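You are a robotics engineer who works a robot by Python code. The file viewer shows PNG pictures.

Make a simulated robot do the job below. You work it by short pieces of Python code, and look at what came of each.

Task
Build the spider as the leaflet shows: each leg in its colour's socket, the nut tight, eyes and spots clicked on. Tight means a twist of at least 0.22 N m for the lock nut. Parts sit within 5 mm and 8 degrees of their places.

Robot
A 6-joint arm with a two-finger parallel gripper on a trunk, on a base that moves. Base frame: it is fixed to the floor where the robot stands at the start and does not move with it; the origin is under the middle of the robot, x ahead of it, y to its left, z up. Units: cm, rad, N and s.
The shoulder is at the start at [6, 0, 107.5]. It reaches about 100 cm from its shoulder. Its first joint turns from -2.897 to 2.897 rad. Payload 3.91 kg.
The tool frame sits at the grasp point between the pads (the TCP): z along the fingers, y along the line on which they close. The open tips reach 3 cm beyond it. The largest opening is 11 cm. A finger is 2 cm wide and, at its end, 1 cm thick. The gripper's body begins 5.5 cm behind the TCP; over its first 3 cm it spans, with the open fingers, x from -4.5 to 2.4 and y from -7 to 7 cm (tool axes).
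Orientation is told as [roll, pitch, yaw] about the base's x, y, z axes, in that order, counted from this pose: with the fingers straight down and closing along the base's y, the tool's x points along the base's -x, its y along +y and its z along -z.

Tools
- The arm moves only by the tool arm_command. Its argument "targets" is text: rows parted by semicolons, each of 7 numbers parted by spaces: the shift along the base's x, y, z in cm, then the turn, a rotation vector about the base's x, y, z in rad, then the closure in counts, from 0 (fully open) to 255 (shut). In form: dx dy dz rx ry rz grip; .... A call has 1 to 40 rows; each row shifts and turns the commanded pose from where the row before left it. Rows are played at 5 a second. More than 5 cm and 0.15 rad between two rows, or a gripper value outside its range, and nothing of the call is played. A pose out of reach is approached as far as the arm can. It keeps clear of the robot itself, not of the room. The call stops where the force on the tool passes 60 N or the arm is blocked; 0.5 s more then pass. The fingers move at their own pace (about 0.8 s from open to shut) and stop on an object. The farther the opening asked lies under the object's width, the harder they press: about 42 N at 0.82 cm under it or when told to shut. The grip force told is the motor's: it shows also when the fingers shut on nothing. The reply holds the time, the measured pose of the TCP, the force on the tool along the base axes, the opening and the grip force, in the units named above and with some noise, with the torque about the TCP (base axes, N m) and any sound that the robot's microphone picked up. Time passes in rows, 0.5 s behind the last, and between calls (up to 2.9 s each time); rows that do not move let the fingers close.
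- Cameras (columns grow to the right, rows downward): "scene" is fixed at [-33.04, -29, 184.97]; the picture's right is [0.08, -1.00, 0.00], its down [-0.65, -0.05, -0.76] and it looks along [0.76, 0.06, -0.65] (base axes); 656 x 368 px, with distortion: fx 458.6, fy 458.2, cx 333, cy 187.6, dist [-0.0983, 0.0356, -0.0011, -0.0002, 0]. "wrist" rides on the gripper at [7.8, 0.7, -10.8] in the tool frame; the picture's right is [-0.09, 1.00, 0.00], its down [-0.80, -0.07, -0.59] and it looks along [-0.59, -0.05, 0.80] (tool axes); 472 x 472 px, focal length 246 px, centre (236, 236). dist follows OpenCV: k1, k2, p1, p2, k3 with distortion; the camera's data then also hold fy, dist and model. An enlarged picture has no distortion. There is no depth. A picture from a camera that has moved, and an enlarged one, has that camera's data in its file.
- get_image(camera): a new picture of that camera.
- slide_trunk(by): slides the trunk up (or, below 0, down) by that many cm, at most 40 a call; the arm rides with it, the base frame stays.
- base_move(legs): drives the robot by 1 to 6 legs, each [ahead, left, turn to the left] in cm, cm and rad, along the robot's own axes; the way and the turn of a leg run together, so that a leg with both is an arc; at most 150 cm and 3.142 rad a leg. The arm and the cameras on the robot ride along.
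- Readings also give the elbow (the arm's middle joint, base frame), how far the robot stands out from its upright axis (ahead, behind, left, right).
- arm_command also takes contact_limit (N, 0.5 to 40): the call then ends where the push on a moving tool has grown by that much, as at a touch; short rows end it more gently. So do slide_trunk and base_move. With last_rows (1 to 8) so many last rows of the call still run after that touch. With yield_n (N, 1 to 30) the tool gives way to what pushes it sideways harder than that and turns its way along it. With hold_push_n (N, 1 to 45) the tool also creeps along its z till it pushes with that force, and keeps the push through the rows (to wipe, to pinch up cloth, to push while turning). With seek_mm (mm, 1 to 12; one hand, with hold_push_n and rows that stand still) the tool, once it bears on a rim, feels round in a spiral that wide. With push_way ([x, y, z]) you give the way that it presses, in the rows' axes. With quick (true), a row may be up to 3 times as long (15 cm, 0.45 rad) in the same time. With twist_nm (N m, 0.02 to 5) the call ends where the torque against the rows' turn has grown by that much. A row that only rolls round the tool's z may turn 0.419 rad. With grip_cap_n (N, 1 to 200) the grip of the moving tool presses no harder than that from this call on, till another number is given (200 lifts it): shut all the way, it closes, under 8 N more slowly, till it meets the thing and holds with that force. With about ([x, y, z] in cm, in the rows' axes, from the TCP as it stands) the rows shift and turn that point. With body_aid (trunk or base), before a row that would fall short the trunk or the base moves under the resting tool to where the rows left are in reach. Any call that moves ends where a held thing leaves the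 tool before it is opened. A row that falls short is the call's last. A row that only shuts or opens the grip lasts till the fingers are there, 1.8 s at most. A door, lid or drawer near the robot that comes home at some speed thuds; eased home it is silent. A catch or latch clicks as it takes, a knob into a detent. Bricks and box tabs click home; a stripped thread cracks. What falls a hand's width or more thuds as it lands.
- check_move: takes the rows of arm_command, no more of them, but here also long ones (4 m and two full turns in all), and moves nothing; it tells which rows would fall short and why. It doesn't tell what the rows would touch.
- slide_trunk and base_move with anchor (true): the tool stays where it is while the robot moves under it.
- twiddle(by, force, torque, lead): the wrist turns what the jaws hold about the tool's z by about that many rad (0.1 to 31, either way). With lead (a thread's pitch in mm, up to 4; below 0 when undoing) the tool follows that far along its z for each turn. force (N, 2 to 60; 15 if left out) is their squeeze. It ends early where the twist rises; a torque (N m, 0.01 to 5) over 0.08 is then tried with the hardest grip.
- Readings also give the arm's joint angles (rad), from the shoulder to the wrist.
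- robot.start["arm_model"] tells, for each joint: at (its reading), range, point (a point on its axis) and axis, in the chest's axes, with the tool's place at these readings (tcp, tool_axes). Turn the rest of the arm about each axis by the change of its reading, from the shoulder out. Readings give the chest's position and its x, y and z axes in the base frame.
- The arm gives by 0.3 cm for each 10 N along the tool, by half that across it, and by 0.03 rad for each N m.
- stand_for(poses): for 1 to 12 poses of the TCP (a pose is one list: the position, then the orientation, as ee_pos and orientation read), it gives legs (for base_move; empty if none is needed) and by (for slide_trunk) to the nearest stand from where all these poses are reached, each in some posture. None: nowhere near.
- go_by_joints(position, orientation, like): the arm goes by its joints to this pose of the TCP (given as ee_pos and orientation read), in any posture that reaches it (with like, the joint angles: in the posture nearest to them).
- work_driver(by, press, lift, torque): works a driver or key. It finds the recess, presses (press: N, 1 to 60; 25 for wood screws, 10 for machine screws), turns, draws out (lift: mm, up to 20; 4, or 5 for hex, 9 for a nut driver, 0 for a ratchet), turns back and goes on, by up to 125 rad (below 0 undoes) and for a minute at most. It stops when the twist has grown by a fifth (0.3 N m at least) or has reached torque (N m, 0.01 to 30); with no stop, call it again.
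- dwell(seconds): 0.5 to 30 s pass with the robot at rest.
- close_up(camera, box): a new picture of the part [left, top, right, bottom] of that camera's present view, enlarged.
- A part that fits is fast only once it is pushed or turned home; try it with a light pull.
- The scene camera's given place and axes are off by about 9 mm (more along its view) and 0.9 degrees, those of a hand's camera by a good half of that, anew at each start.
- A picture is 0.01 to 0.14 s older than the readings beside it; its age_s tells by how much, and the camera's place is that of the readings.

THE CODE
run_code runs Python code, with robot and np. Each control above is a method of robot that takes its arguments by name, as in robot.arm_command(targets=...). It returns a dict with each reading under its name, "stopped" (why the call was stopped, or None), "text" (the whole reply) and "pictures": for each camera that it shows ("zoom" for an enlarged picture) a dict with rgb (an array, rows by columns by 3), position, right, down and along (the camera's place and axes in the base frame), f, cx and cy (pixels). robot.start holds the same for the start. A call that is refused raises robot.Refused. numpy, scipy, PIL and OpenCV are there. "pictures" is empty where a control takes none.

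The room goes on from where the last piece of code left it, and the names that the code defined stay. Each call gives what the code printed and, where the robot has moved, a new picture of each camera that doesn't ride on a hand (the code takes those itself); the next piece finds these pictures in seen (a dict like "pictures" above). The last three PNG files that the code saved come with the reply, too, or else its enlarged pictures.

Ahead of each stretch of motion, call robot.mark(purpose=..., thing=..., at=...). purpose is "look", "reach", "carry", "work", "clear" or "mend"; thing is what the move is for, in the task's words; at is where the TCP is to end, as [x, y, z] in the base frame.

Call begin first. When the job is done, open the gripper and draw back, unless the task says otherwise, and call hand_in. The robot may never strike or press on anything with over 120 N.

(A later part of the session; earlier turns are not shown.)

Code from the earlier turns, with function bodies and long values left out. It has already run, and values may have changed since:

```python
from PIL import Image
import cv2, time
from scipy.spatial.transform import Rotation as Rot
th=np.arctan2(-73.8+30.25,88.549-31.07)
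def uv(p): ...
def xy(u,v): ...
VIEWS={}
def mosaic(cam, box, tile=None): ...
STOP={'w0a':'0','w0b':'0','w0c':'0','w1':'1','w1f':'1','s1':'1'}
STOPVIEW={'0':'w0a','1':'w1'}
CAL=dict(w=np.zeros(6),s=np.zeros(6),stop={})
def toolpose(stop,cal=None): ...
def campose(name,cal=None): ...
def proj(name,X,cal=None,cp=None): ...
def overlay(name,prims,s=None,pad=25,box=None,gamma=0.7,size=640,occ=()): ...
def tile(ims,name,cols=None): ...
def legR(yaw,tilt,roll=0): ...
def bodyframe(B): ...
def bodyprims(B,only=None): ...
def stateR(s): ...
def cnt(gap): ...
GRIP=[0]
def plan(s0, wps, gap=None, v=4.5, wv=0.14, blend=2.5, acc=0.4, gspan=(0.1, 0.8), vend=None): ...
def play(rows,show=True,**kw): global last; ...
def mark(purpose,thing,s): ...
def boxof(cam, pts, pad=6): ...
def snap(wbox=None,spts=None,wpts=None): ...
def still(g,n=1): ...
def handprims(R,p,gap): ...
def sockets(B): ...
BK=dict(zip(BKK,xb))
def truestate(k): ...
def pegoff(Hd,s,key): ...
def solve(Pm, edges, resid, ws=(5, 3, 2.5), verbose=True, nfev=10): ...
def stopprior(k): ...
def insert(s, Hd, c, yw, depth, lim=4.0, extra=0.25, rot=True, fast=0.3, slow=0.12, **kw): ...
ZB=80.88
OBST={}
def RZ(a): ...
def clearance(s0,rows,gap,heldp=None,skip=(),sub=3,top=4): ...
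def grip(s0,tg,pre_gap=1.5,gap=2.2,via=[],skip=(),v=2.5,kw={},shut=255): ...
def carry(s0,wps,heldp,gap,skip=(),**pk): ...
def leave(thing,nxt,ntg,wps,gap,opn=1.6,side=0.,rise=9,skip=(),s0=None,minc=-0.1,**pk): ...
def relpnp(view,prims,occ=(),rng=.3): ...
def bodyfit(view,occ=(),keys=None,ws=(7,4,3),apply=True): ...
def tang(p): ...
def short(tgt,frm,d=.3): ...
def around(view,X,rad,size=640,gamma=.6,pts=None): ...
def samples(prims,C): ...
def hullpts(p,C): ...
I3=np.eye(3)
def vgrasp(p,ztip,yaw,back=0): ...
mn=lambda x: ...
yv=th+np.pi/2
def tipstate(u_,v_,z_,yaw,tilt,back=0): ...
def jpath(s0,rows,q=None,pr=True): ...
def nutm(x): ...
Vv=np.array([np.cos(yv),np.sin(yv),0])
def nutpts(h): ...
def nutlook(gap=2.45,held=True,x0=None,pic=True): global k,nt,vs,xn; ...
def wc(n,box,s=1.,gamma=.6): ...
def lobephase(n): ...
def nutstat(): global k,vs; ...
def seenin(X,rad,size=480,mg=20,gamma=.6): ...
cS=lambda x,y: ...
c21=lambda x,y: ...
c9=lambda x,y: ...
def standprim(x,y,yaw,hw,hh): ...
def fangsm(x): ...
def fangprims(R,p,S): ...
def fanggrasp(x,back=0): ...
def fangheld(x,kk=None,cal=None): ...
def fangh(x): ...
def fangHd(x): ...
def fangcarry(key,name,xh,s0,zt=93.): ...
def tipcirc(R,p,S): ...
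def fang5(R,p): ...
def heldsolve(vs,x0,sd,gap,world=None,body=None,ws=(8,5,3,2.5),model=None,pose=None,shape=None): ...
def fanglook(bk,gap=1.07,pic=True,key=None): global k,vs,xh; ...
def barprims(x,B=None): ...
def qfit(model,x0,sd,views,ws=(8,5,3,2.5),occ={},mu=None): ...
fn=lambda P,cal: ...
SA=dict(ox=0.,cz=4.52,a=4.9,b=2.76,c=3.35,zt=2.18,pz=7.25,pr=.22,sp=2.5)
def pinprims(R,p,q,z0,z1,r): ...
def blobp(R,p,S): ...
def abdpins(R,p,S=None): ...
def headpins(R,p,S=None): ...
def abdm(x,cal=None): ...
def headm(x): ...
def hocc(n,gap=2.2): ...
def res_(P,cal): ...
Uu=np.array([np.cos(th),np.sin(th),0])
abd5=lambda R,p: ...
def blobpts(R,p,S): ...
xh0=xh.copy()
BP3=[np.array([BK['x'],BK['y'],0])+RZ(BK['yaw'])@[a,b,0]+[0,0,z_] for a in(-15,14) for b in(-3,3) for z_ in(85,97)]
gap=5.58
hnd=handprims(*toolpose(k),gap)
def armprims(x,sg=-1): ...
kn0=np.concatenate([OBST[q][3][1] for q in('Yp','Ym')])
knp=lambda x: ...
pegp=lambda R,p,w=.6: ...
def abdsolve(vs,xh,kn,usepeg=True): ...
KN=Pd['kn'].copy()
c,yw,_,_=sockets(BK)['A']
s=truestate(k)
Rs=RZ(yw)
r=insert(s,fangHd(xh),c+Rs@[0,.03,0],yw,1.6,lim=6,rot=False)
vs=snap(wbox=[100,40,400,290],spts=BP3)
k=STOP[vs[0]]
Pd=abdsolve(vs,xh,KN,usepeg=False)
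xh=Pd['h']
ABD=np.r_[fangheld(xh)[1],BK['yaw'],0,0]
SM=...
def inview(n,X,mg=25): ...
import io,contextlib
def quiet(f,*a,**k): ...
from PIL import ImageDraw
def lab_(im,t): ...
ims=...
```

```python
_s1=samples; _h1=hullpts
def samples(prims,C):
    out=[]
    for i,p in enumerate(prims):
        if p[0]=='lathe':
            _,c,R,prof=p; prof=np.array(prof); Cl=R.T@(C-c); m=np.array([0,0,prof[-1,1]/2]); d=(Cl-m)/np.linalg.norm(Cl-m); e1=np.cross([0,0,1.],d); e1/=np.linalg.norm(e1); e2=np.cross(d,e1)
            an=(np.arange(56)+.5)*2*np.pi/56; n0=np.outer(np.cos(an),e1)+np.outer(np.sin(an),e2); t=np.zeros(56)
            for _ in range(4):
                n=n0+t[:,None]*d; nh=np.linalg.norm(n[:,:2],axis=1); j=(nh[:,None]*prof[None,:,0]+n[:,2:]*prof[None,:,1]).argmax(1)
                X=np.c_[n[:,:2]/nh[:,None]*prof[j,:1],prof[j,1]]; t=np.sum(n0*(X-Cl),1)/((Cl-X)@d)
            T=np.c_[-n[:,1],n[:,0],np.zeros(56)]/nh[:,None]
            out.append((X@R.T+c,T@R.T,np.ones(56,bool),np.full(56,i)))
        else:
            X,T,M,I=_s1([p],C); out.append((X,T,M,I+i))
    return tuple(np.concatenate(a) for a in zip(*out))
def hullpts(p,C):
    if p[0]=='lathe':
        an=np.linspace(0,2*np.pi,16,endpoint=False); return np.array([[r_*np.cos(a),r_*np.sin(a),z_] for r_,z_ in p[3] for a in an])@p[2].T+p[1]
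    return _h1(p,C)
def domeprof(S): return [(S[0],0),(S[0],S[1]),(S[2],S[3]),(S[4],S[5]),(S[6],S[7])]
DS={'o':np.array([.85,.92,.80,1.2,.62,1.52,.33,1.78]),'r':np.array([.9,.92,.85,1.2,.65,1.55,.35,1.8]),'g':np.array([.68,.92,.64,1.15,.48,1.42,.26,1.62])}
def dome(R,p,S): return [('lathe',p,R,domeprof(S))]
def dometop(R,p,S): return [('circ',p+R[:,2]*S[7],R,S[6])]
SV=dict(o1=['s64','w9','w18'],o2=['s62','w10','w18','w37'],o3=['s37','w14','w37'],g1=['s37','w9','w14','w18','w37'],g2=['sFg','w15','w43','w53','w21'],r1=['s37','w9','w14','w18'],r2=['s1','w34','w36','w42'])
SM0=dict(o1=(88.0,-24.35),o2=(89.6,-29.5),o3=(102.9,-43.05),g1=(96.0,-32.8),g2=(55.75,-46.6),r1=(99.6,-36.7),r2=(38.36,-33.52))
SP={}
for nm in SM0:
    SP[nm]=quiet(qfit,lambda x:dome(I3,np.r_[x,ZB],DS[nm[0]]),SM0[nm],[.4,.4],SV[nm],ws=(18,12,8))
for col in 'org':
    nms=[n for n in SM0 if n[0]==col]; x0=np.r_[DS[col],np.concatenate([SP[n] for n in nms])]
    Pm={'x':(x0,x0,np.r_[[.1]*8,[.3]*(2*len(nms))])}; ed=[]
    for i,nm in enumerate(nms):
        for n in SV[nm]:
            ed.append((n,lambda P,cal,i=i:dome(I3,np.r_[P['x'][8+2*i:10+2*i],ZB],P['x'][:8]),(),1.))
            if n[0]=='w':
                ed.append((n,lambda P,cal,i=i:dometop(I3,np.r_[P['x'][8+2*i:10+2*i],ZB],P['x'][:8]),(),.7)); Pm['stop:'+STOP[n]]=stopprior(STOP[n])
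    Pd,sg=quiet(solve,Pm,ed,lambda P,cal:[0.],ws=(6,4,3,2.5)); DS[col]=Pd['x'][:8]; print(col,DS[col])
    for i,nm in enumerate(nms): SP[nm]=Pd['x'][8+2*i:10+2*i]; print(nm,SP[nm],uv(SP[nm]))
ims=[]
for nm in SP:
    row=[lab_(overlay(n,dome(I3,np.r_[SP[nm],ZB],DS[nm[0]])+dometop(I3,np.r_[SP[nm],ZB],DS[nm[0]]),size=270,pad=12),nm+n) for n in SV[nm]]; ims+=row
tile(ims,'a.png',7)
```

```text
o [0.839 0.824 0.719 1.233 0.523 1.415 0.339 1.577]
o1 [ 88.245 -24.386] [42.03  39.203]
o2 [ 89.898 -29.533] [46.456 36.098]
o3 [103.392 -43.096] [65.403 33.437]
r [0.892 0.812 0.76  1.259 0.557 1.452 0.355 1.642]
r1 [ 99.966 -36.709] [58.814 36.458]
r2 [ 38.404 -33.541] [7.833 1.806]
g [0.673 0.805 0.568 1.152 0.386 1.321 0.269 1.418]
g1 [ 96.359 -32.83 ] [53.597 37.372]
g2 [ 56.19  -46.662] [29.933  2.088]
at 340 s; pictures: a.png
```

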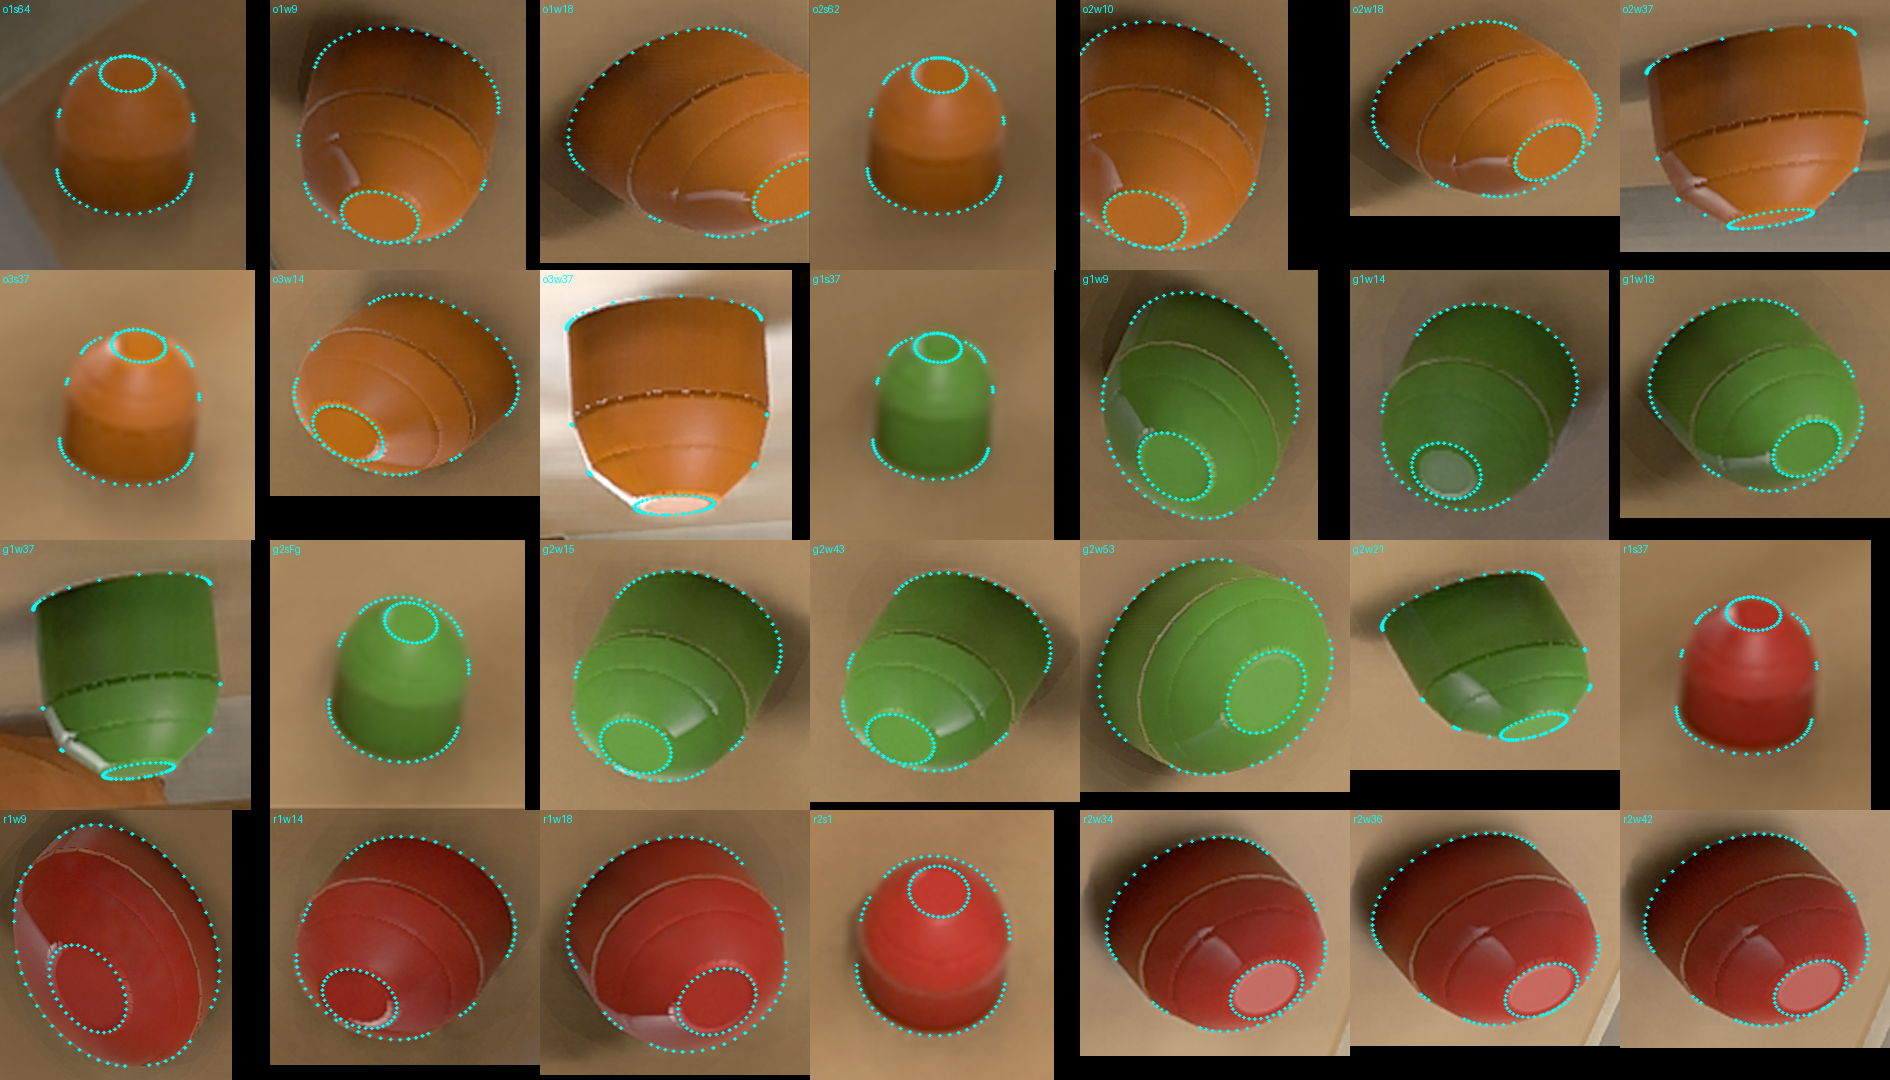

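```python
VIEWS['sW']=mosaic('scene',[160,60,400,260]); STOP['sW']=k
im=Image.fromarray(VIEWS['sW']['rgb']); a=np.array(im)
def ln(P_,col): q=proj('sW',np.array(P_)); cv2.polylines(a,[q.astype(np.int32)],False,col,1)
for v_ in(40,45,50,55,60,65): ln([np.r_[xy(u_,v_)[:2],80.4] for u_ in(-5,80)],(0,255,255))
Image.fromarray(a).save('a.png'); print(a.shape)
```

```text
(1223, 1457, 3)
at 340 s; pictures: a.png
```

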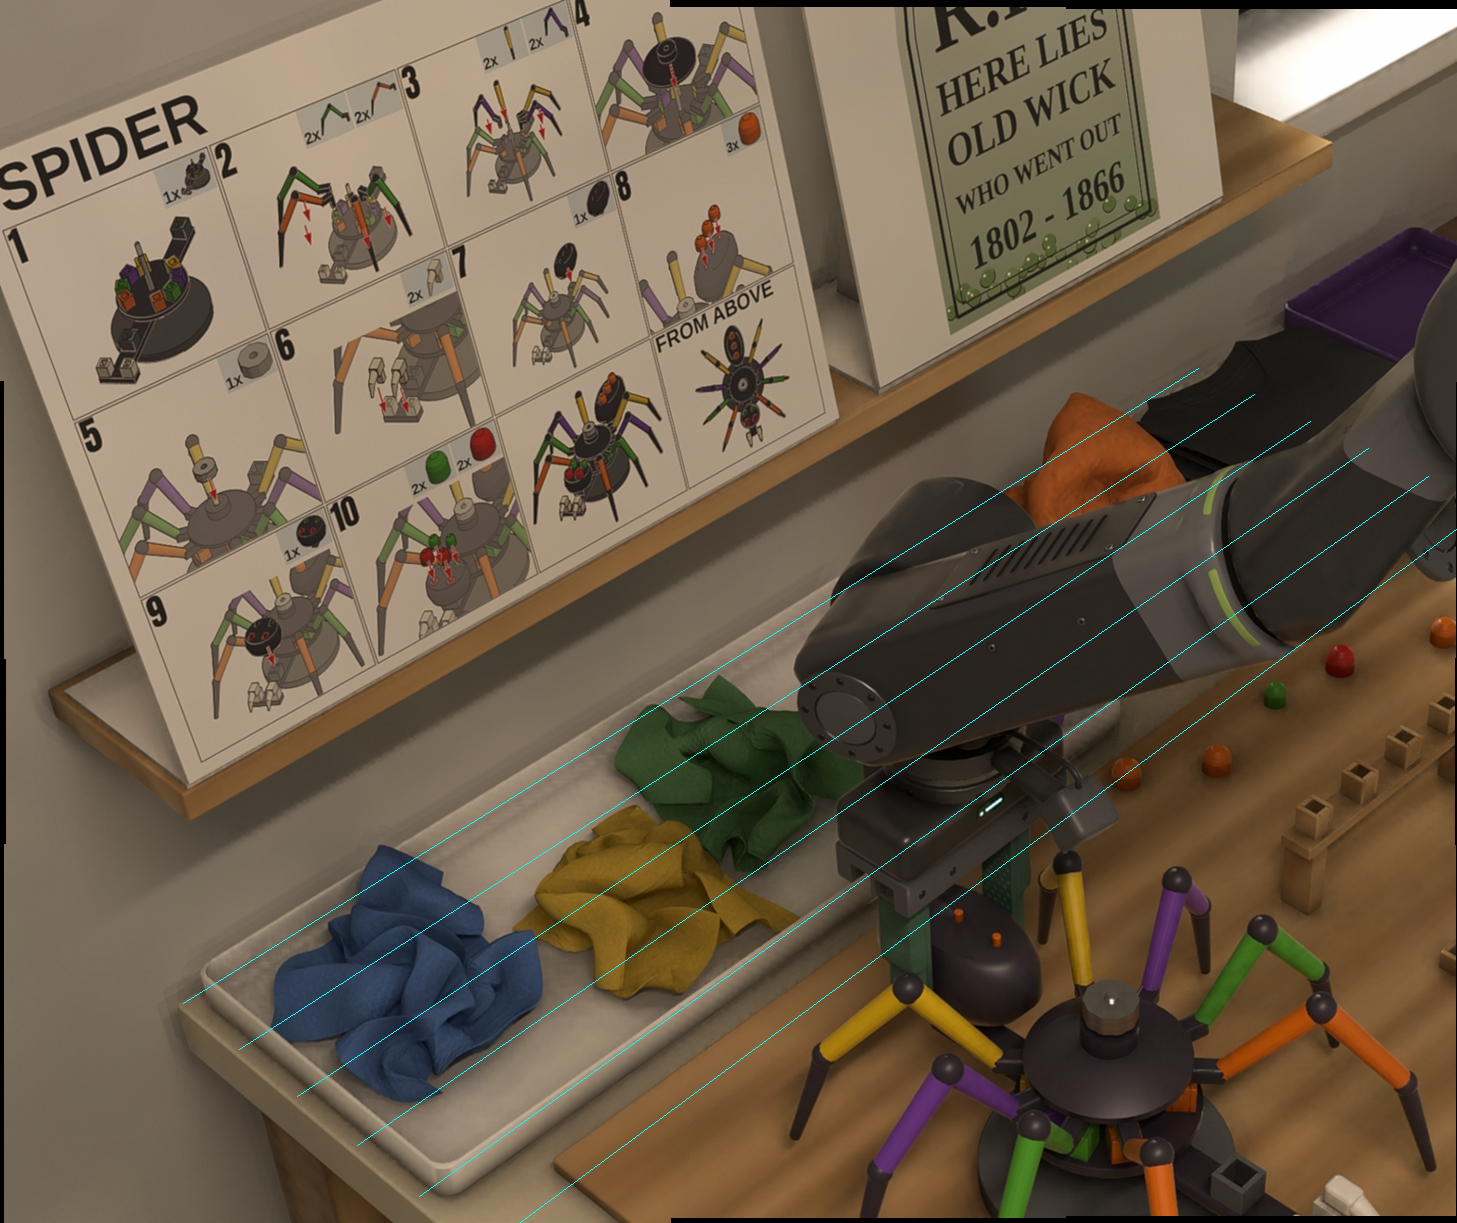

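```python
OBST['abd']=blobp(legR(*ABD[3:]),ABD[:3],SA)[:1]
for nm in SP: OBST[nm]=[('cyl',np.r_[SP[nm],ZB+.8],DS[nm[0]][0],.8)]
OBST['tub']=[('box',np.r_[xy(22,55)[:2],82],RZ(th),np.array([28,11,2.5]))]
NAME={'o':'orange spot','r':'red eye','g':'green eye'}
def smallsnap(X,wbox=[170,70,320,260]):
    global vs,k
    vs=snap(wbox=wbox,spts=[np.array(X)+[a,b,c_] for a in(-3,3) for b in(-3,3) for c_ in(0,4)]); k=STOP[vs[0]]; CAL['stop'][k]=stopprior(k)[1]
def to_small(nm,frm,opn,rise,s0,yaw=yv,zt=None,via=None,back=3.,dry=False,blend=None):
    global tgS,preS
    tgS=vgrasp(SP[nm],ZB+.18,yaw); preS=vgrasp(SP[nm],ZB+.18,yaw,back); gp=2*DS[nm[0]][0]+1.0
    d=preS-s0; d[2:]=0; L=np.linalg.norm(d); d/=L
    if via is None:
        w2=s0+(preS-s0)*.5; w2[2]=zt; w3=preS-d*2.5; w3[2]=preS[2]+4.5; via=[w2,w3]
    blend=blend or [min(rise*.45,2)]+[6]*(len(via)-1)+[2.5]
    if dry:
        g=GRIP[0]; GRIP[0]=cnt(opn); rows=plan(s0,[s0+[0,0,rise,0,0,0]]+via+[preS],gp,blend=blend,vend=.3); GRIP[0]=g; clearance(s0,rows,opn,top=7); clearance(s0,rows,gp,top=7); return
    r=leave(frm,NAME[nm[0]],tgS,via+[preS],gp,opn=opn,rise=rise,s0=s0,blend=blend,vend=.3,minc=.15)
    X=np.r_[SP[nm],ZB]; smallsnap(X); hnd=handprims(*toolpose(k),gp); pr=dome(I3,X,DS[nm[0]])+dometop(I3,X,DS[nm[0]])
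    relpnp(vs[0],pr[:1],occ=hnd)
    Pd,sg=solve({'stop:'+k:stopprior(k),'x':(SP[nm],SP[nm],np.array([.03,.03]))},[(n,lambda P,cal:dome(I3,np.r_[P['x'],ZB],DS[nm[0]]),hnd,1.) for n in vs]+[(vs[0],lambda P,cal:dometop(I3,np.r_[P['x'],ZB],DS[nm[0]]),hnd,.7)],lambda P,cal:[0.],ws=(5,3,2.5))
    print('  moved',Pd['x']-SP[nm],'stop',Pd['stop:'+k]-stopprior(k)[1],'state-pre',truestate(k)-preS); SP[nm]=Pd['x']; tgS=vgrasp(SP[nm],ZB+.18,yaw)
    X=np.r_[SP[nm],ZB]; pr=dome(I3,X,DS[nm[0]])+dometop(I3,X,DS[nm[0]])
    tile([overlay(vs[0],pr,size=700,pad=150),overlay(vs[1],pr,size=700,pad=50)],'a.png')
s0=truestate(k); to_small('o1','abdomen',6.5,5.5,s0,zt=97.5,dry=True)
to_small('o1','abdomen',6.5,5.5,s0,zt=97.5)
```

```text
clearance [('abd', (0.35, 0)), ('Yp', (0.53, 0)), ('Ym', (0.58, 0)), ('o2', (2.03, 9)), ('o1', (2.88, 9)), ('board', (3.18, 9)), ('body', (3.55, 0))] of 10
  clearance [('abd', (-1.56, 0)), ('o1', (1.66, 9)), ('Yp', (1.82, 2)), ('Ym', (2.09, 0)), ('o2', (2.65, 9)), ('body', (2.77, 0)), ('board', (3.18, 9))] of 10
  clearance [('abd', (0.35, 0)), ('Yp', (0.53, 0)), ('Ym', (0.58, 0)), ('o2', (2.03, 9))] of 10
t 343.6 stop None ee [88.36, -24.52, 86.6] [-0.002, 0.004, 0.924] F [1.1, 0.0, -0.8] T [-0.03, 0.01, -0.04] gap 2.65 0.0 q [0.08, 1.196, 0.0, 0.84, -0.005, 1.108, -0.066] ["joints allow a turn about the tool's z of: [2.967, -2.793]"]
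rows 10 err [ 0.203 -0.17  -0.5  ] [ 0.192 -0.171 -0.244]
snap ['w65', 's65']
  coarse (np.float64(5.35042264405606), array([-0.,  0.,  0.]))
  edges [('w65', 56, 0.12), ('s65', 39, 0.11), ('w65', 31, 0.35)]
  pts [0.]
  moved [0.018 0.004] stop [ 0.    -0.    -0.     0.027  0.026 -0.073] state-pre [ 0.186 -0.126 -0.553  0.002 -0.003 -0.003]
at 344 s; pictures: scene, a.png
```

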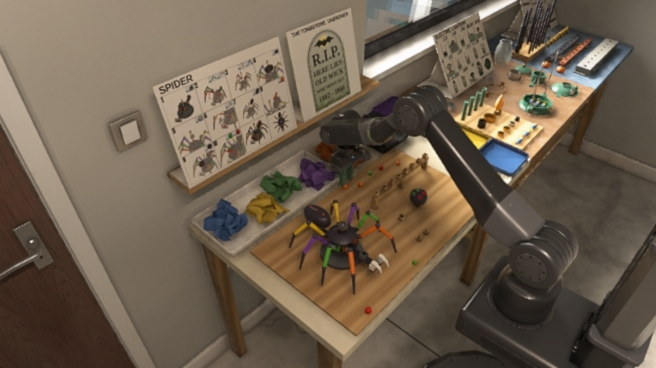

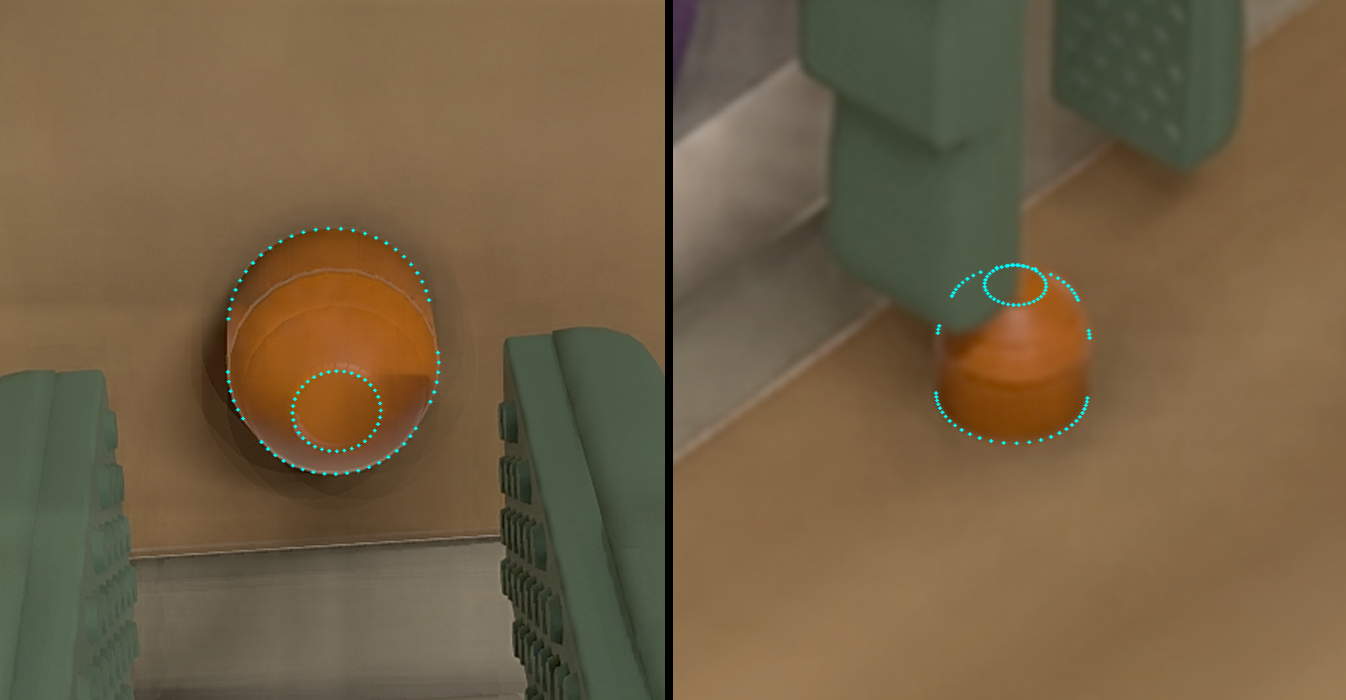

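```python
RD0=np.diag([1.,-1,-1])
def domeheld(x,kk=None,cal=None):
    R,p=toolpose(kk or k,cal); return R@RD0@Rot.from_rotvec([x[3],x[4],0]).as_matrix(),p+R@x[:3]
def dome6(R,p,col): return dome(R,p,DS[col])+dometop(R,p,DS[col])
def domeedges(col,hnd,key='h'):
    f=lambda P,cal:domeheld(P[key],k,cal); S=DS[col]
    return [(vs[0],lambda P,cal:dome(*f(P,cal),S),hnd,1.),(vs[0],lambda P,cal:dometop(*f(P,cal),S),hnd,.7),(vs[1],lambda P,cal:dome(*f(P,cal),S),hnd,1.)]
def grip_small(nm):
    global hs,r
    col=nm[0]; R2=2*DS[col][0]; s0=truestate(k); tg=tgS.copy(); t=tang(tg); e=(tg-s0)[:3]@t
    tg[:3]-=t*np.sign(e)*min(abs(e)*.8,.06)
    r=grip(s0,tg,pre_gap=R2+.6,gap=R2+1.,v=2.)
    X=np.r_[SP[nm],ZB]; smallsnap(X,[195,150,300,250]); hnd=handprims(*toolpose(k),r['finger_gap'])
    R,p=toolpose(k); h0=np.r_[R.T@(X-p),0,0]; h0[1]=0
    Pd,sg=solve({'stop:'+k:stopprior(k),'h':(h0,h0,np.array([.15,.02,.15,.01,.02]))},domeedges(col,hnd),lambda P,cal:[(domeheld(P['h'],k,cal)[1][2]-ZB)/.02],ws=(14,8,5,3,2.5))
    hs=Pd['h']; print('  held',hs[:3],np.degrees(hs[3:]),sg['h'],'stop',Pd['stop:'+k]-stopprior(k)[1])
    tile([overlay(vs[0],dome6(*domeheld(hs),col),size=700,pad=100),overlay(vs[1],dome6(*domeheld(hs),col),size=700,pad=40)],'a.png')
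grip_small('o1')
```

```text
clearance [('board', (0.18, 3)), ('o1', (0.34, 1)), ('o2', (1.93, 3)), ('tub', (3.79, 2))] of 4
t 345.7 stop None ee [88.15, -24.46, 84.53] [0.003, 0.0, 0.916] F [-0.1, 0.0, -0.5] T [0.0, 0.05, -0.02] gap 1.55 42.0 q [0.079, 1.227, 0.0, 0.841, 0.003, 1.072, -0.059] ['mean force: [0.35, -0.13, -0.31]', "joints allow a turn about the tool's z of: [2.967, -2.793]"]
snap ['w66', 's66']
  edges [('w66', 38, 0.13), ('w66', 30, 0.91), ('s66', 10, 0.09)]
  pts [0.6]
  held [-0.087 -0.001  3.466] [-0.034 -0.833] [0.016 0.006 0.034 0.006 0.009] stop [ 0.    -0.    -0.     0.027  0.026 -0.095]
at 346 s; pictures: scene, a.png
```

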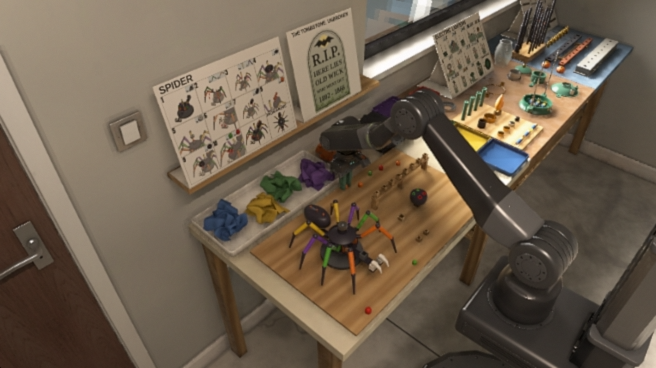

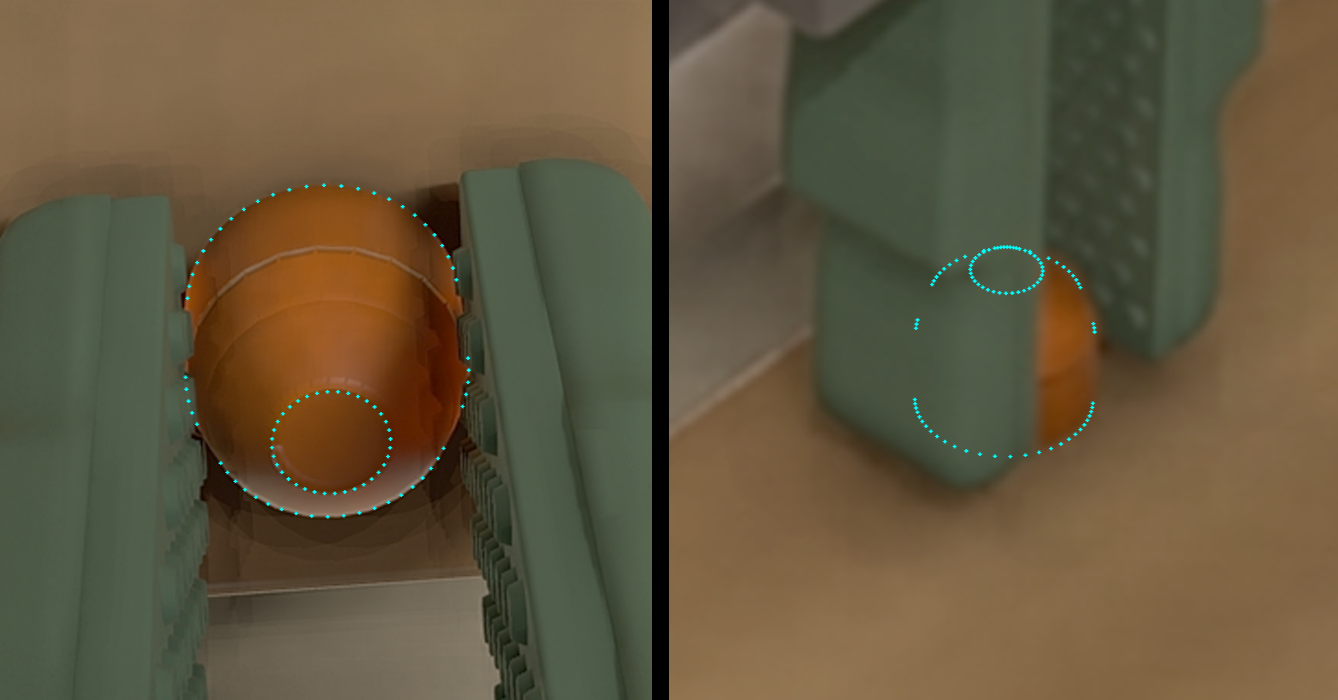

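```python
def partpose(x): return legR(*x[3:6]),np.array(x[:3])
def scenefit(X0,pins,sd=(.03,.03,.02,.02,.02,.02),which=None,pts=None):
    R,p=partpose(X0); VIEWS['sT']=mosaic('scene',boxof('scene',[p+R@[a,b,z_] for a in(-5,5) for b in(-4,4) for z_ in(3,9)])); STOP['sT']=k
    x=qfit(lambda x:pins(*partpose(x)),X0,sd,['sT'],ws=(8,5,3,2.5)); print('  part',x[:3]-X0[:3],np.degrees(x[3:]-X0[3:])); return x
ABD=scenefit(np.r_[sockets(BK)['A'][0]-[0,0,1.63],BK['yaw'],0,0],abdpins)
def pinbase(X,S,q): R,p=partpose(X); return p+R@[q[0],q[1],S['cz']+S['zt']]
def domepts(h,col): return hullpts(dome(*(RD0,h[:3]),DS[col])[0],None)
def carry_small(nm,base,yaw,zt,hh=1.3,via=None,dry=False,blend=None,skip=()):
    col=nm[0]; s0=truestate(k); Rt=stateR([0,0,0,yaw,0,0]); tgt=np.r_[base+[0,0,hh]-Rt@[hs[0],0,hs[2]],yaw,0,0]; hov=short(tgt,s0,.2)
    d=hov-s0; d[2:]=0; L=np.linalg.norm(d); d/=L; OBST.pop(nm,None)
    if via is None:
        w1=s0+[0,0,6,0,0,0]; w2=s0+(hov-s0)*.45; w2[2]=zt; w3=hov-d*1.5; w3[2]=max(zt-.3,hov[2]+1.3); via=[w1,w2,w3]
    pk=dict(blend=blend or [3]+[6]*(len(via)-2)+[1.5],vend=.22,acc=.35); rows=plan(s0,via+[hov],**pk); gp=2*DS[col][0]-.1
    o=clearance(s0,rows,gp,domepts(hs,col),skip=['board',*skip],top=6)
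    if dry: return
    assert o[0][1][0]>.3
    mark('carry',NAME[col],tgt-[0,0,hh,0,0,0]); return carry(s0,via+[hov],domepts(hs,col),gp,skip=['board',*skip],**pk)
PB=pinbase(ABD,SA,(-SA['sp'],0)); print(PB)
r=carry_small('o1',PB,yv+.015,99.0)
vs=snap(wbox=[150,40,340,260],spts=[PB+[a,b,c_] for a in(-6,4) for b in(-7,3) for c_ in(-2,4)]); k=STOP[vs[0]]; CAL['stop'][k]=stopprior(k)[1]
tile([overlay(vs[0],dome6(*domeheld(hs),'o')+abdpins(*partpose(ABD)),size=900,pad=100),overlay(vs[1],dome6(*domeheld(hs),'o')+abdpins(*partpose(ABD)),size=900,pad=40)],'a.png')
```

```text
edges [('sT', 109, 0.26)]
  pts [0.]
  part [ 0.001 -0.002  0.   ] [-0.095 -0.099 -0.296]
[ 65.564 -15.317  92.23 ]
  clearance [('abd', (0.72, 10)), ('o2', (2.57, 0)), ('tub', (3.84, 0)), ('Yp', (4.18, 9)), ('Ym', (4.82, 10)), ('body', (6.47, 10))] of 11
  clearance [('abd', (0.72, 10)), ('o2', (2.57, 0)), ('tub', (3.84, 0)), ('Yp', (4.18, 9))] of 11
t 348.9 stop None ee [65.58, -15.32, 97.21] [-0.004, -0.004, 0.943] F [0.4, 0.1, -0.4] T [0.01, 0.0, -0.03] gap 1.55 41.5 q [-0.293, 0.923, 0.0, 1.08, -0.005, 1.134, 0.29] ["joints allow a turn about the tool's z of: [2.618, -3.142]"]
snap ['w67', 's67']
at 349 s; pictures: scene, a.png
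```

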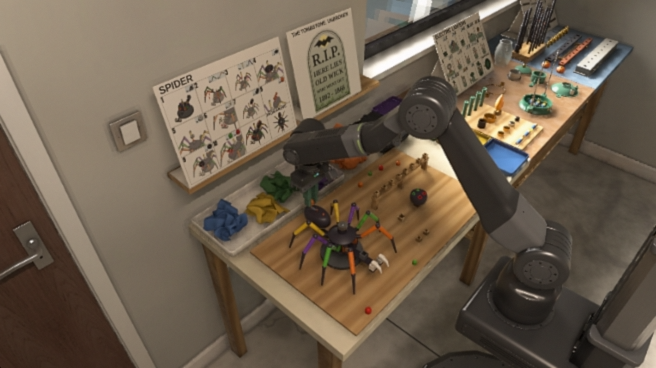

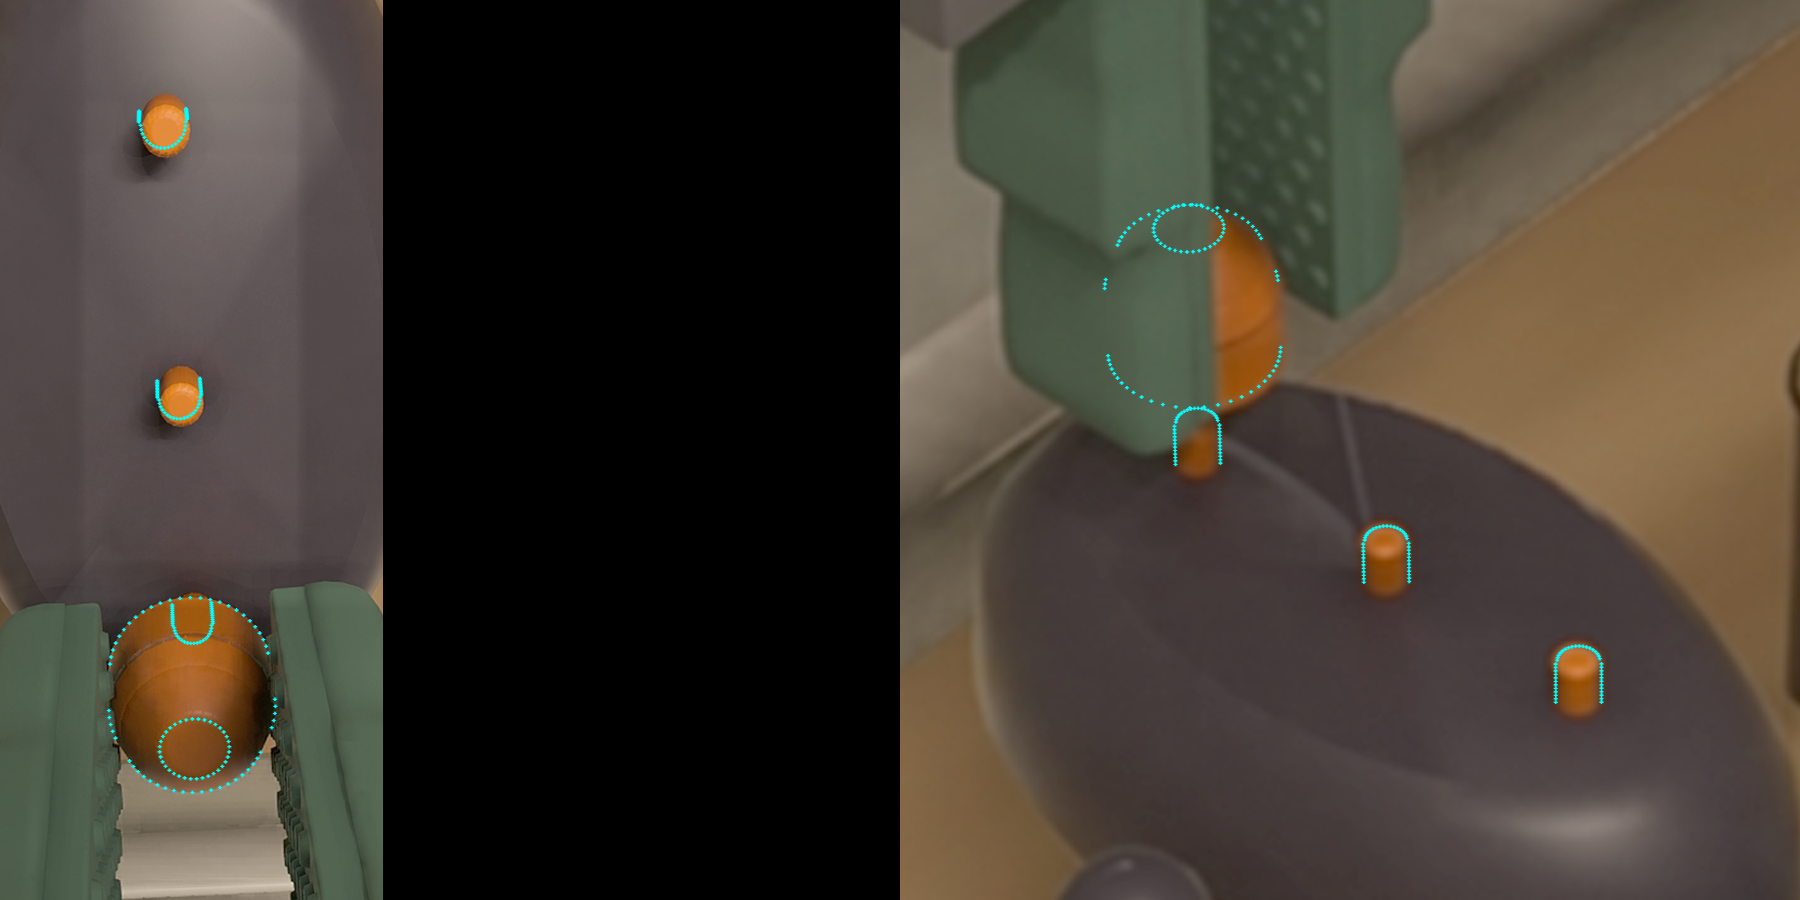

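```python
def pinprims(R,p,q,z0,z1,r):
    a=p+R@[q[0],q[1],z0]; b=p+R@[q[0],q[1],z1]
    return [('cone',a,b-R[:,2]*.06,r,r),('circ',b-R[:,2]*.035,R,r-.015,-1),('circ',a,R,r,1)]
def hoversolve(col,X0,ref,q,S,gap,hsd=(.02,.01,.02,.005,.01),xsd=(.03,.03,.015,.01,.004,.004),coarse_=True,extra=None,pic=True):
    # ref(R,p): visible reference edges of the part that carries the pin
    global hs
    hnd=handprims(*toolpose(k),gap); oc=hnd+dome(*domeheld(hs),DS[col])
    if coarse_: relpnp(vs[0],ref(*partpose(X0)),occ=oc)
    Pm={'stop:'+k:stopprior(k),'h':(hs,hs,np.array(hsd)),'X':(X0,X0,np.array(xsd))}; fn=lambda P,cal:ref(*partpose(P['X']))
    Pd,sg=solve(Pm,domeedges(col,hnd)+[(vs[0],fn,oc,1.),(vs[1],fn,oc,1.)],lambda P,cal:[0.],ws=(8,5,3,2.5))
    hs=Pd['h']; X=Pd['X']; Rh,ph=domeheld(hs); Rx,px=partpose(X); off=ph-pinbase(X,S,q)
    print('  held',hs[:3],np.degrees(hs[3:]),'part moved',X[:3]-X0[:3],np.degrees(X[3:]-X0[3:]),'stop',Pd['stop:'+k]-stopprior(k)[1]); print('  OFF',off,'u,v',off@Uu,off@Vv,'axis diff',np.degrees(Rh[:2,2]-Rx[:2,2]))
    if pic: tile([overlay(vs[0],dome6(Rh,ph,col)+ref(Rx,px),size=900,pad=80),overlay(vs[1],dome6(Rh,ph,col)+ref(Rx,px),size=900,pad=30)],'a.png')
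    return X,off
ABD,off=hoversolve('o',ABD,abdpins,(-SA['sp'],0),SA,1.55)
```

```text
coarse (np.float64(5.917899922255109), array([0.019, 0.085, 0.022]))
  edges [('w67', 38, 0.1), ('w67', 32, 0.38), ('s67', 11, 0.36), ('w67', 132, 0.29), ('s67', 114, 0.37)]
  pts [0.]
  held [-0.084 -0.001  3.466] [-0.016 -0.834] part moved [0.023 0.015 0.008] [-0.019  0.061 -0.027] stop [-0.     0.     0.     0.001 -0.046 -0.035]
  OFF [ 0.058 -0.055  1.417] u,v 0.07916039847052751 -0.008920479227148368 axis diff [-0.076  0.812]
at 349 s; pictures: a.png
```

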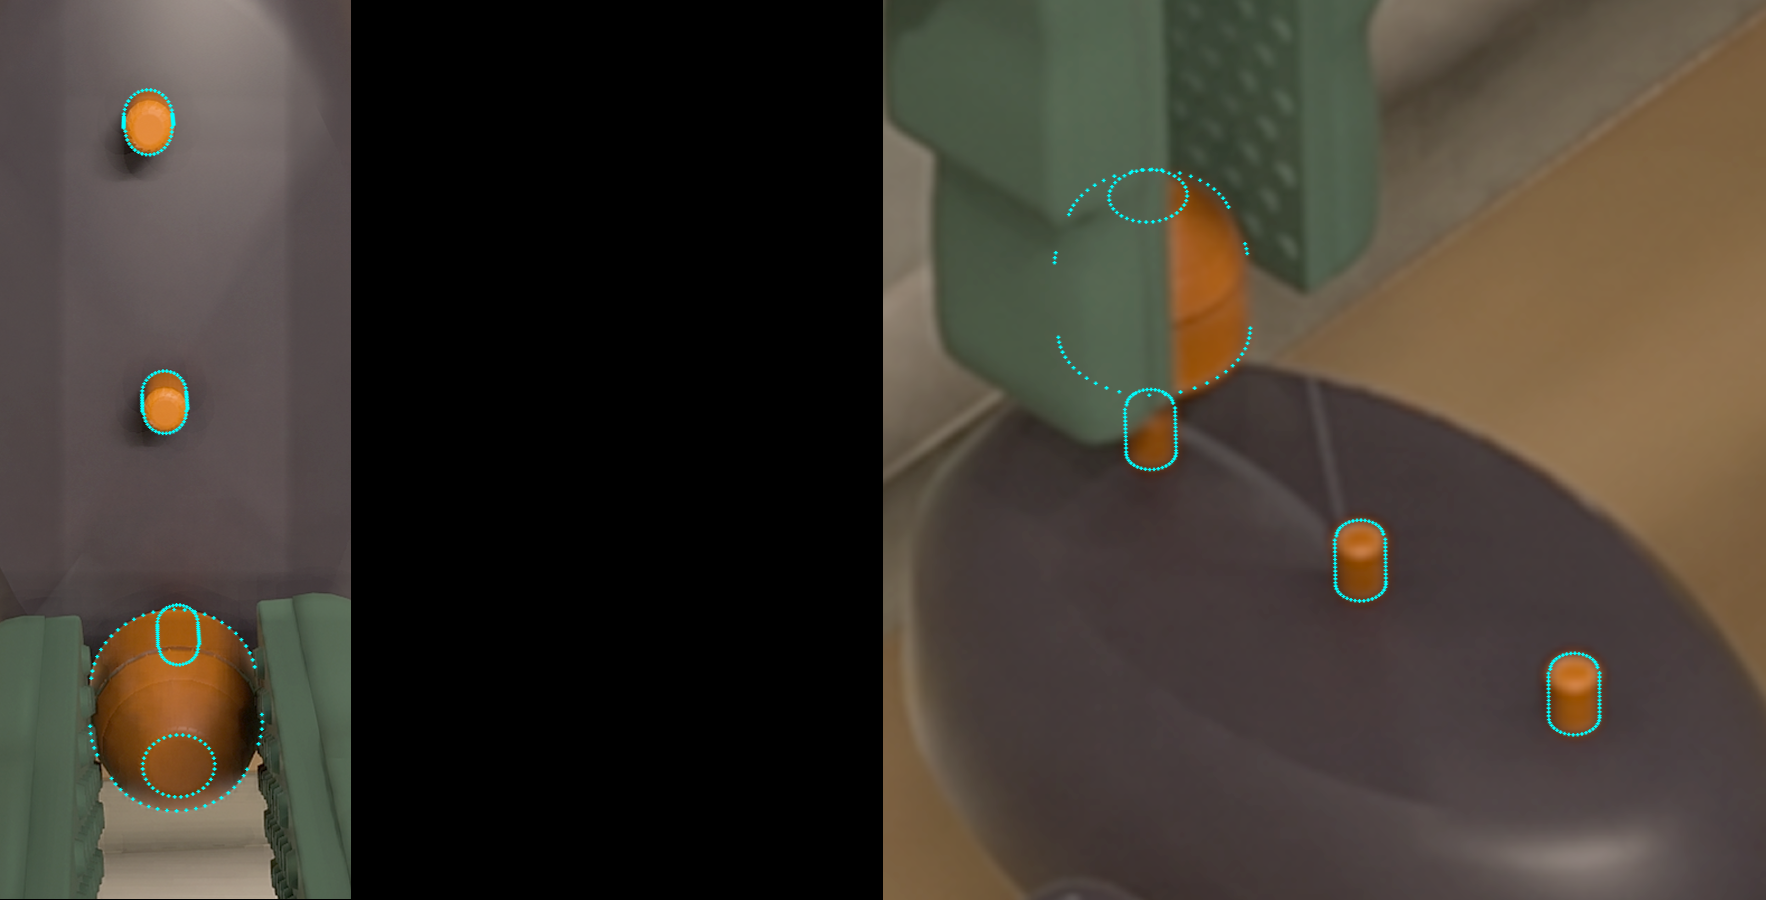

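```python
def lower_small(off,lim=4.,extra=.2,tail=2):
    global r
    t=tang(truestate(k)); d=-off.copy(); d[2]=0; e=d@t; d-=t*np.sign(e)*min(abs(e)*.5,.03); g=GRIP[0]; h=off[2]; dz=max(h-.85,0)
    rows=[list(d/2+[0,0,-dz/2])+[0,0,0,g]]*2; z=h-dz
    while z>-extra: st=.12 if z>.2 else .08; rows.append([0,0,-st,0,0,0,g]); z-=st
    r=play(rows+still(g,tail),contact_limit=lim); return r
r=lower_small(off)
vs=snap(wbox=[170,60,320,260],spts=[PB+[a,b,c_] for a in(-6,4) for b in(-7,3) for c_ in(-2,4)]); k=STOP[vs[0]]; CAL['stop'][k]=stopprior(k)[1]
X_,off=hoversolve('o',ABD,abdpins,(-SA['sp'],0),SA,1.55,hsd=(.05,.02,.1,.01,.05),xsd=(.05,.05,.05,.02,.03,.03))
```

```text
t 352.1 stop stopped in row 13: the force on the tool changed by as much as was asked; the commanded pose now lies on the row's line, as far along as the tool got ee [65.71, -15.36, 95.7] [-0.002, -0.001, 0.941] F [-1.5, -0.1, -0.6] T [-0.02, 0.05, -0.02] gap 1.55 42.2 q [-0.291, 0.944, 0.0, 1.086, -0.003, 1.11, 0.288] ["joints allow a turn about the tool's z of: [2.618, -3.142]", 'heard: snap', "stopped in row 13: the force on the tool changed by as much as was asked; the commanded pose now lies on the row's line, as far along as the tool got"]
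snap ['w68', 's68']
  coarse (np.float64(5.252871643361772), array([0.173, 0.082, 0.045]))
  edges [('w68', 39, 0.17), ('w68', 32, 0.35), ('s68', 12, 0.39), ('w68', 117, 0.26), ('s68', 93, 0.4)]
  pts [0.]
  held [-0.077 -0.001  3.446] [-0.018 -0.632] part moved [ 0.005 -0.    -0.022] [-1.141  0.998 -0.806] stop [-0.    -0.     0.    -0.037 -0.032  0.001]
  OFF [-0.022 -0.034  0.058] u,v 0.002689412993017951 -0.04054990068108239 axis diff [-1.292  0.456]
at 352 s; pictures: scene, a.png
```

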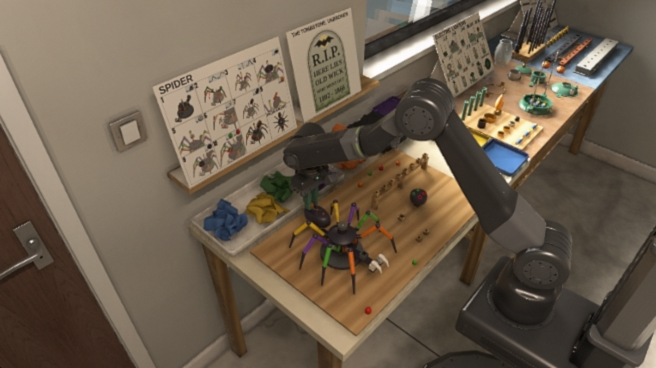

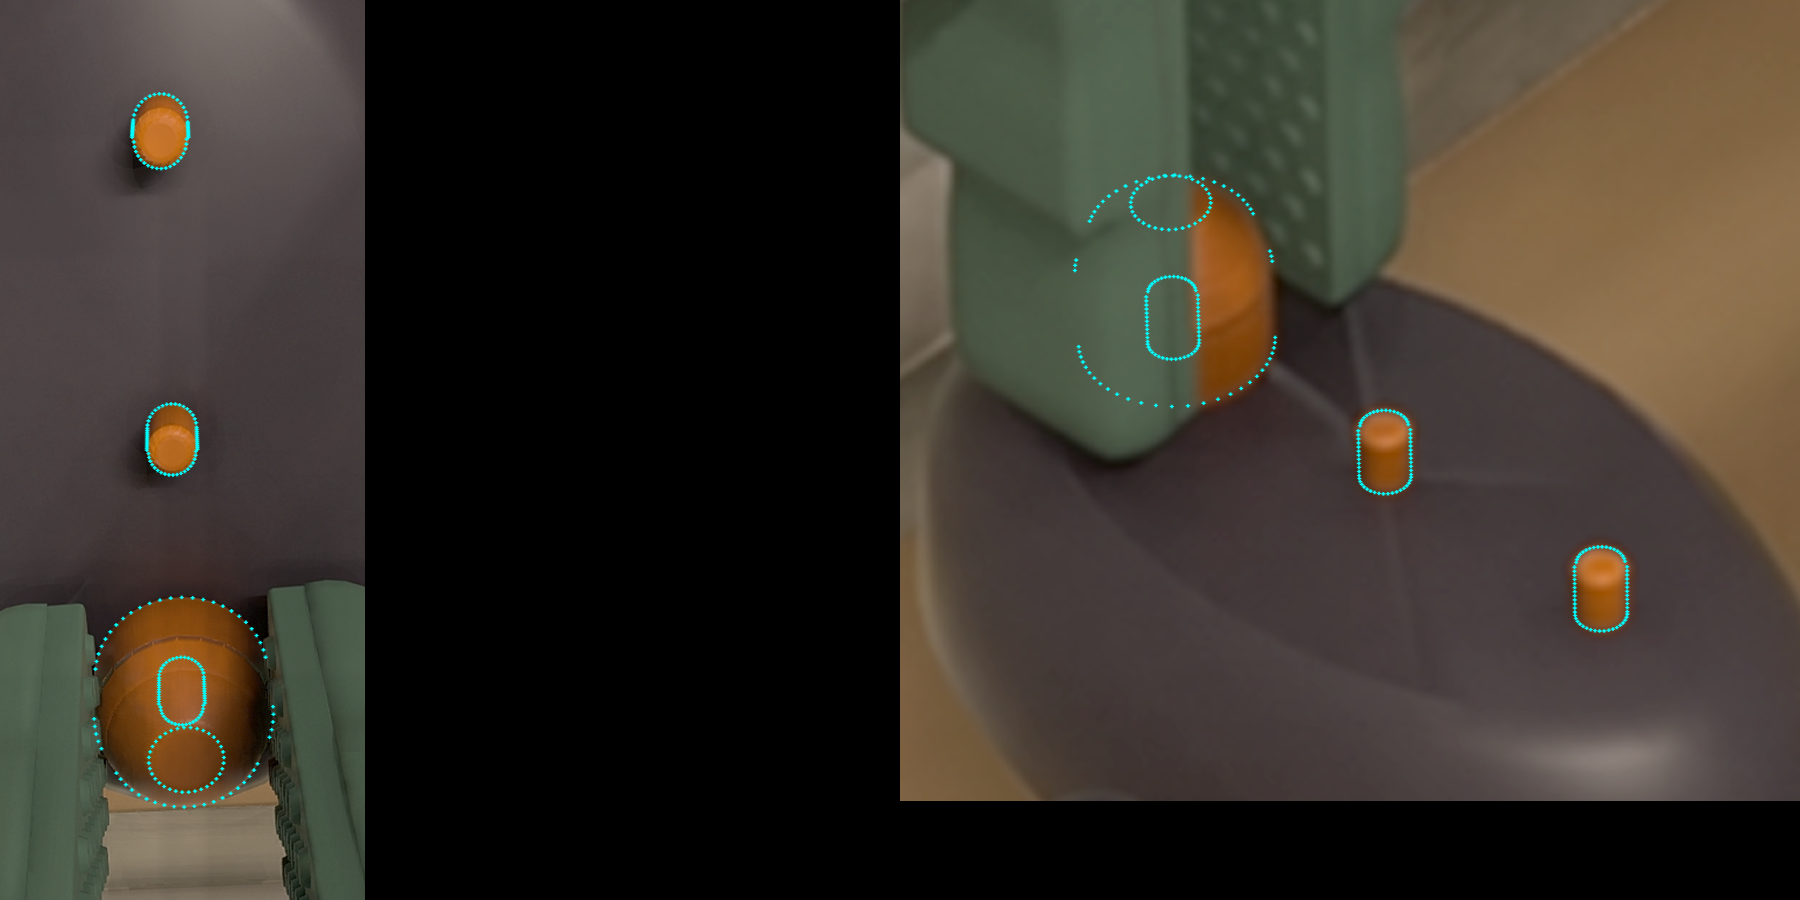

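```python
mark('work','orange spot',truestate(k))
r=play([[0,0,.13,0,0,0,255]]*2,contact_limit=3)
vs=snap(wbox=[170,60,320,260],spts=[PB+[a,b,c_] for a in(-6,4) for b in(-7,3) for c_ in(-2,4)]); k=STOP[vs[0]]; CAL['stop'][k]=stopprior(k)[1]
X2_,off2=hoversolve('o',X_,abdpins,(-SA['sp'],0),SA,1.55,hsd=(.03,.02,.03,.01,.03),xsd=(.05,.05,.2,.02,.03,.03))
print('pin rose',(pinbase(X2_,SA,(-2.5,0))-pinbase(X_,SA,(-2.5,0)))[2], 'hand rose',truestate(k)[2]-truestate('68')[2])
```

```text
t 353.0 stop None ee [65.66, -15.39, 95.84] [0.0, -0.001, 0.941] F [-0.8, 0.1, -0.4] T [-0.05, 0.05, 0.01] gap 1.55 41.5 q [-0.291, 0.941, 0.0, 1.084, -0.003, 1.114, 0.288] ["joints allow a turn about the tool's z of: [2.618, -3.142]"]
snap ['w69', 's69']
  coarse (np.float64(5.944671739262168), array([-0.003,  0.028,  0.006]))
  edges [('w69', 39, 0.15), ('w69', 32, 0.23), ('s69', 11, 0.49), ('w69', 120, 0.22), ('s69', 94, 0.39)]
  pts [0.]
  held [-0.075 -0.001  3.443] [-0.036 -0.588] part moved [-0.     0.001  0.152] [-0.041 -0.266  0.218] stop [ 0.    -0.     0.    -0.017  0.007 -0.037]
  OFF [-0.023 -0.038  0.065] u,v 0.004387410218766451 -0.04429624120884241 axis diff [-0.893  0.459]
pin rose 0.16492082531947005 hand rose 0.16864942675672978
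at 353 s; pictures: scene, a.png
```

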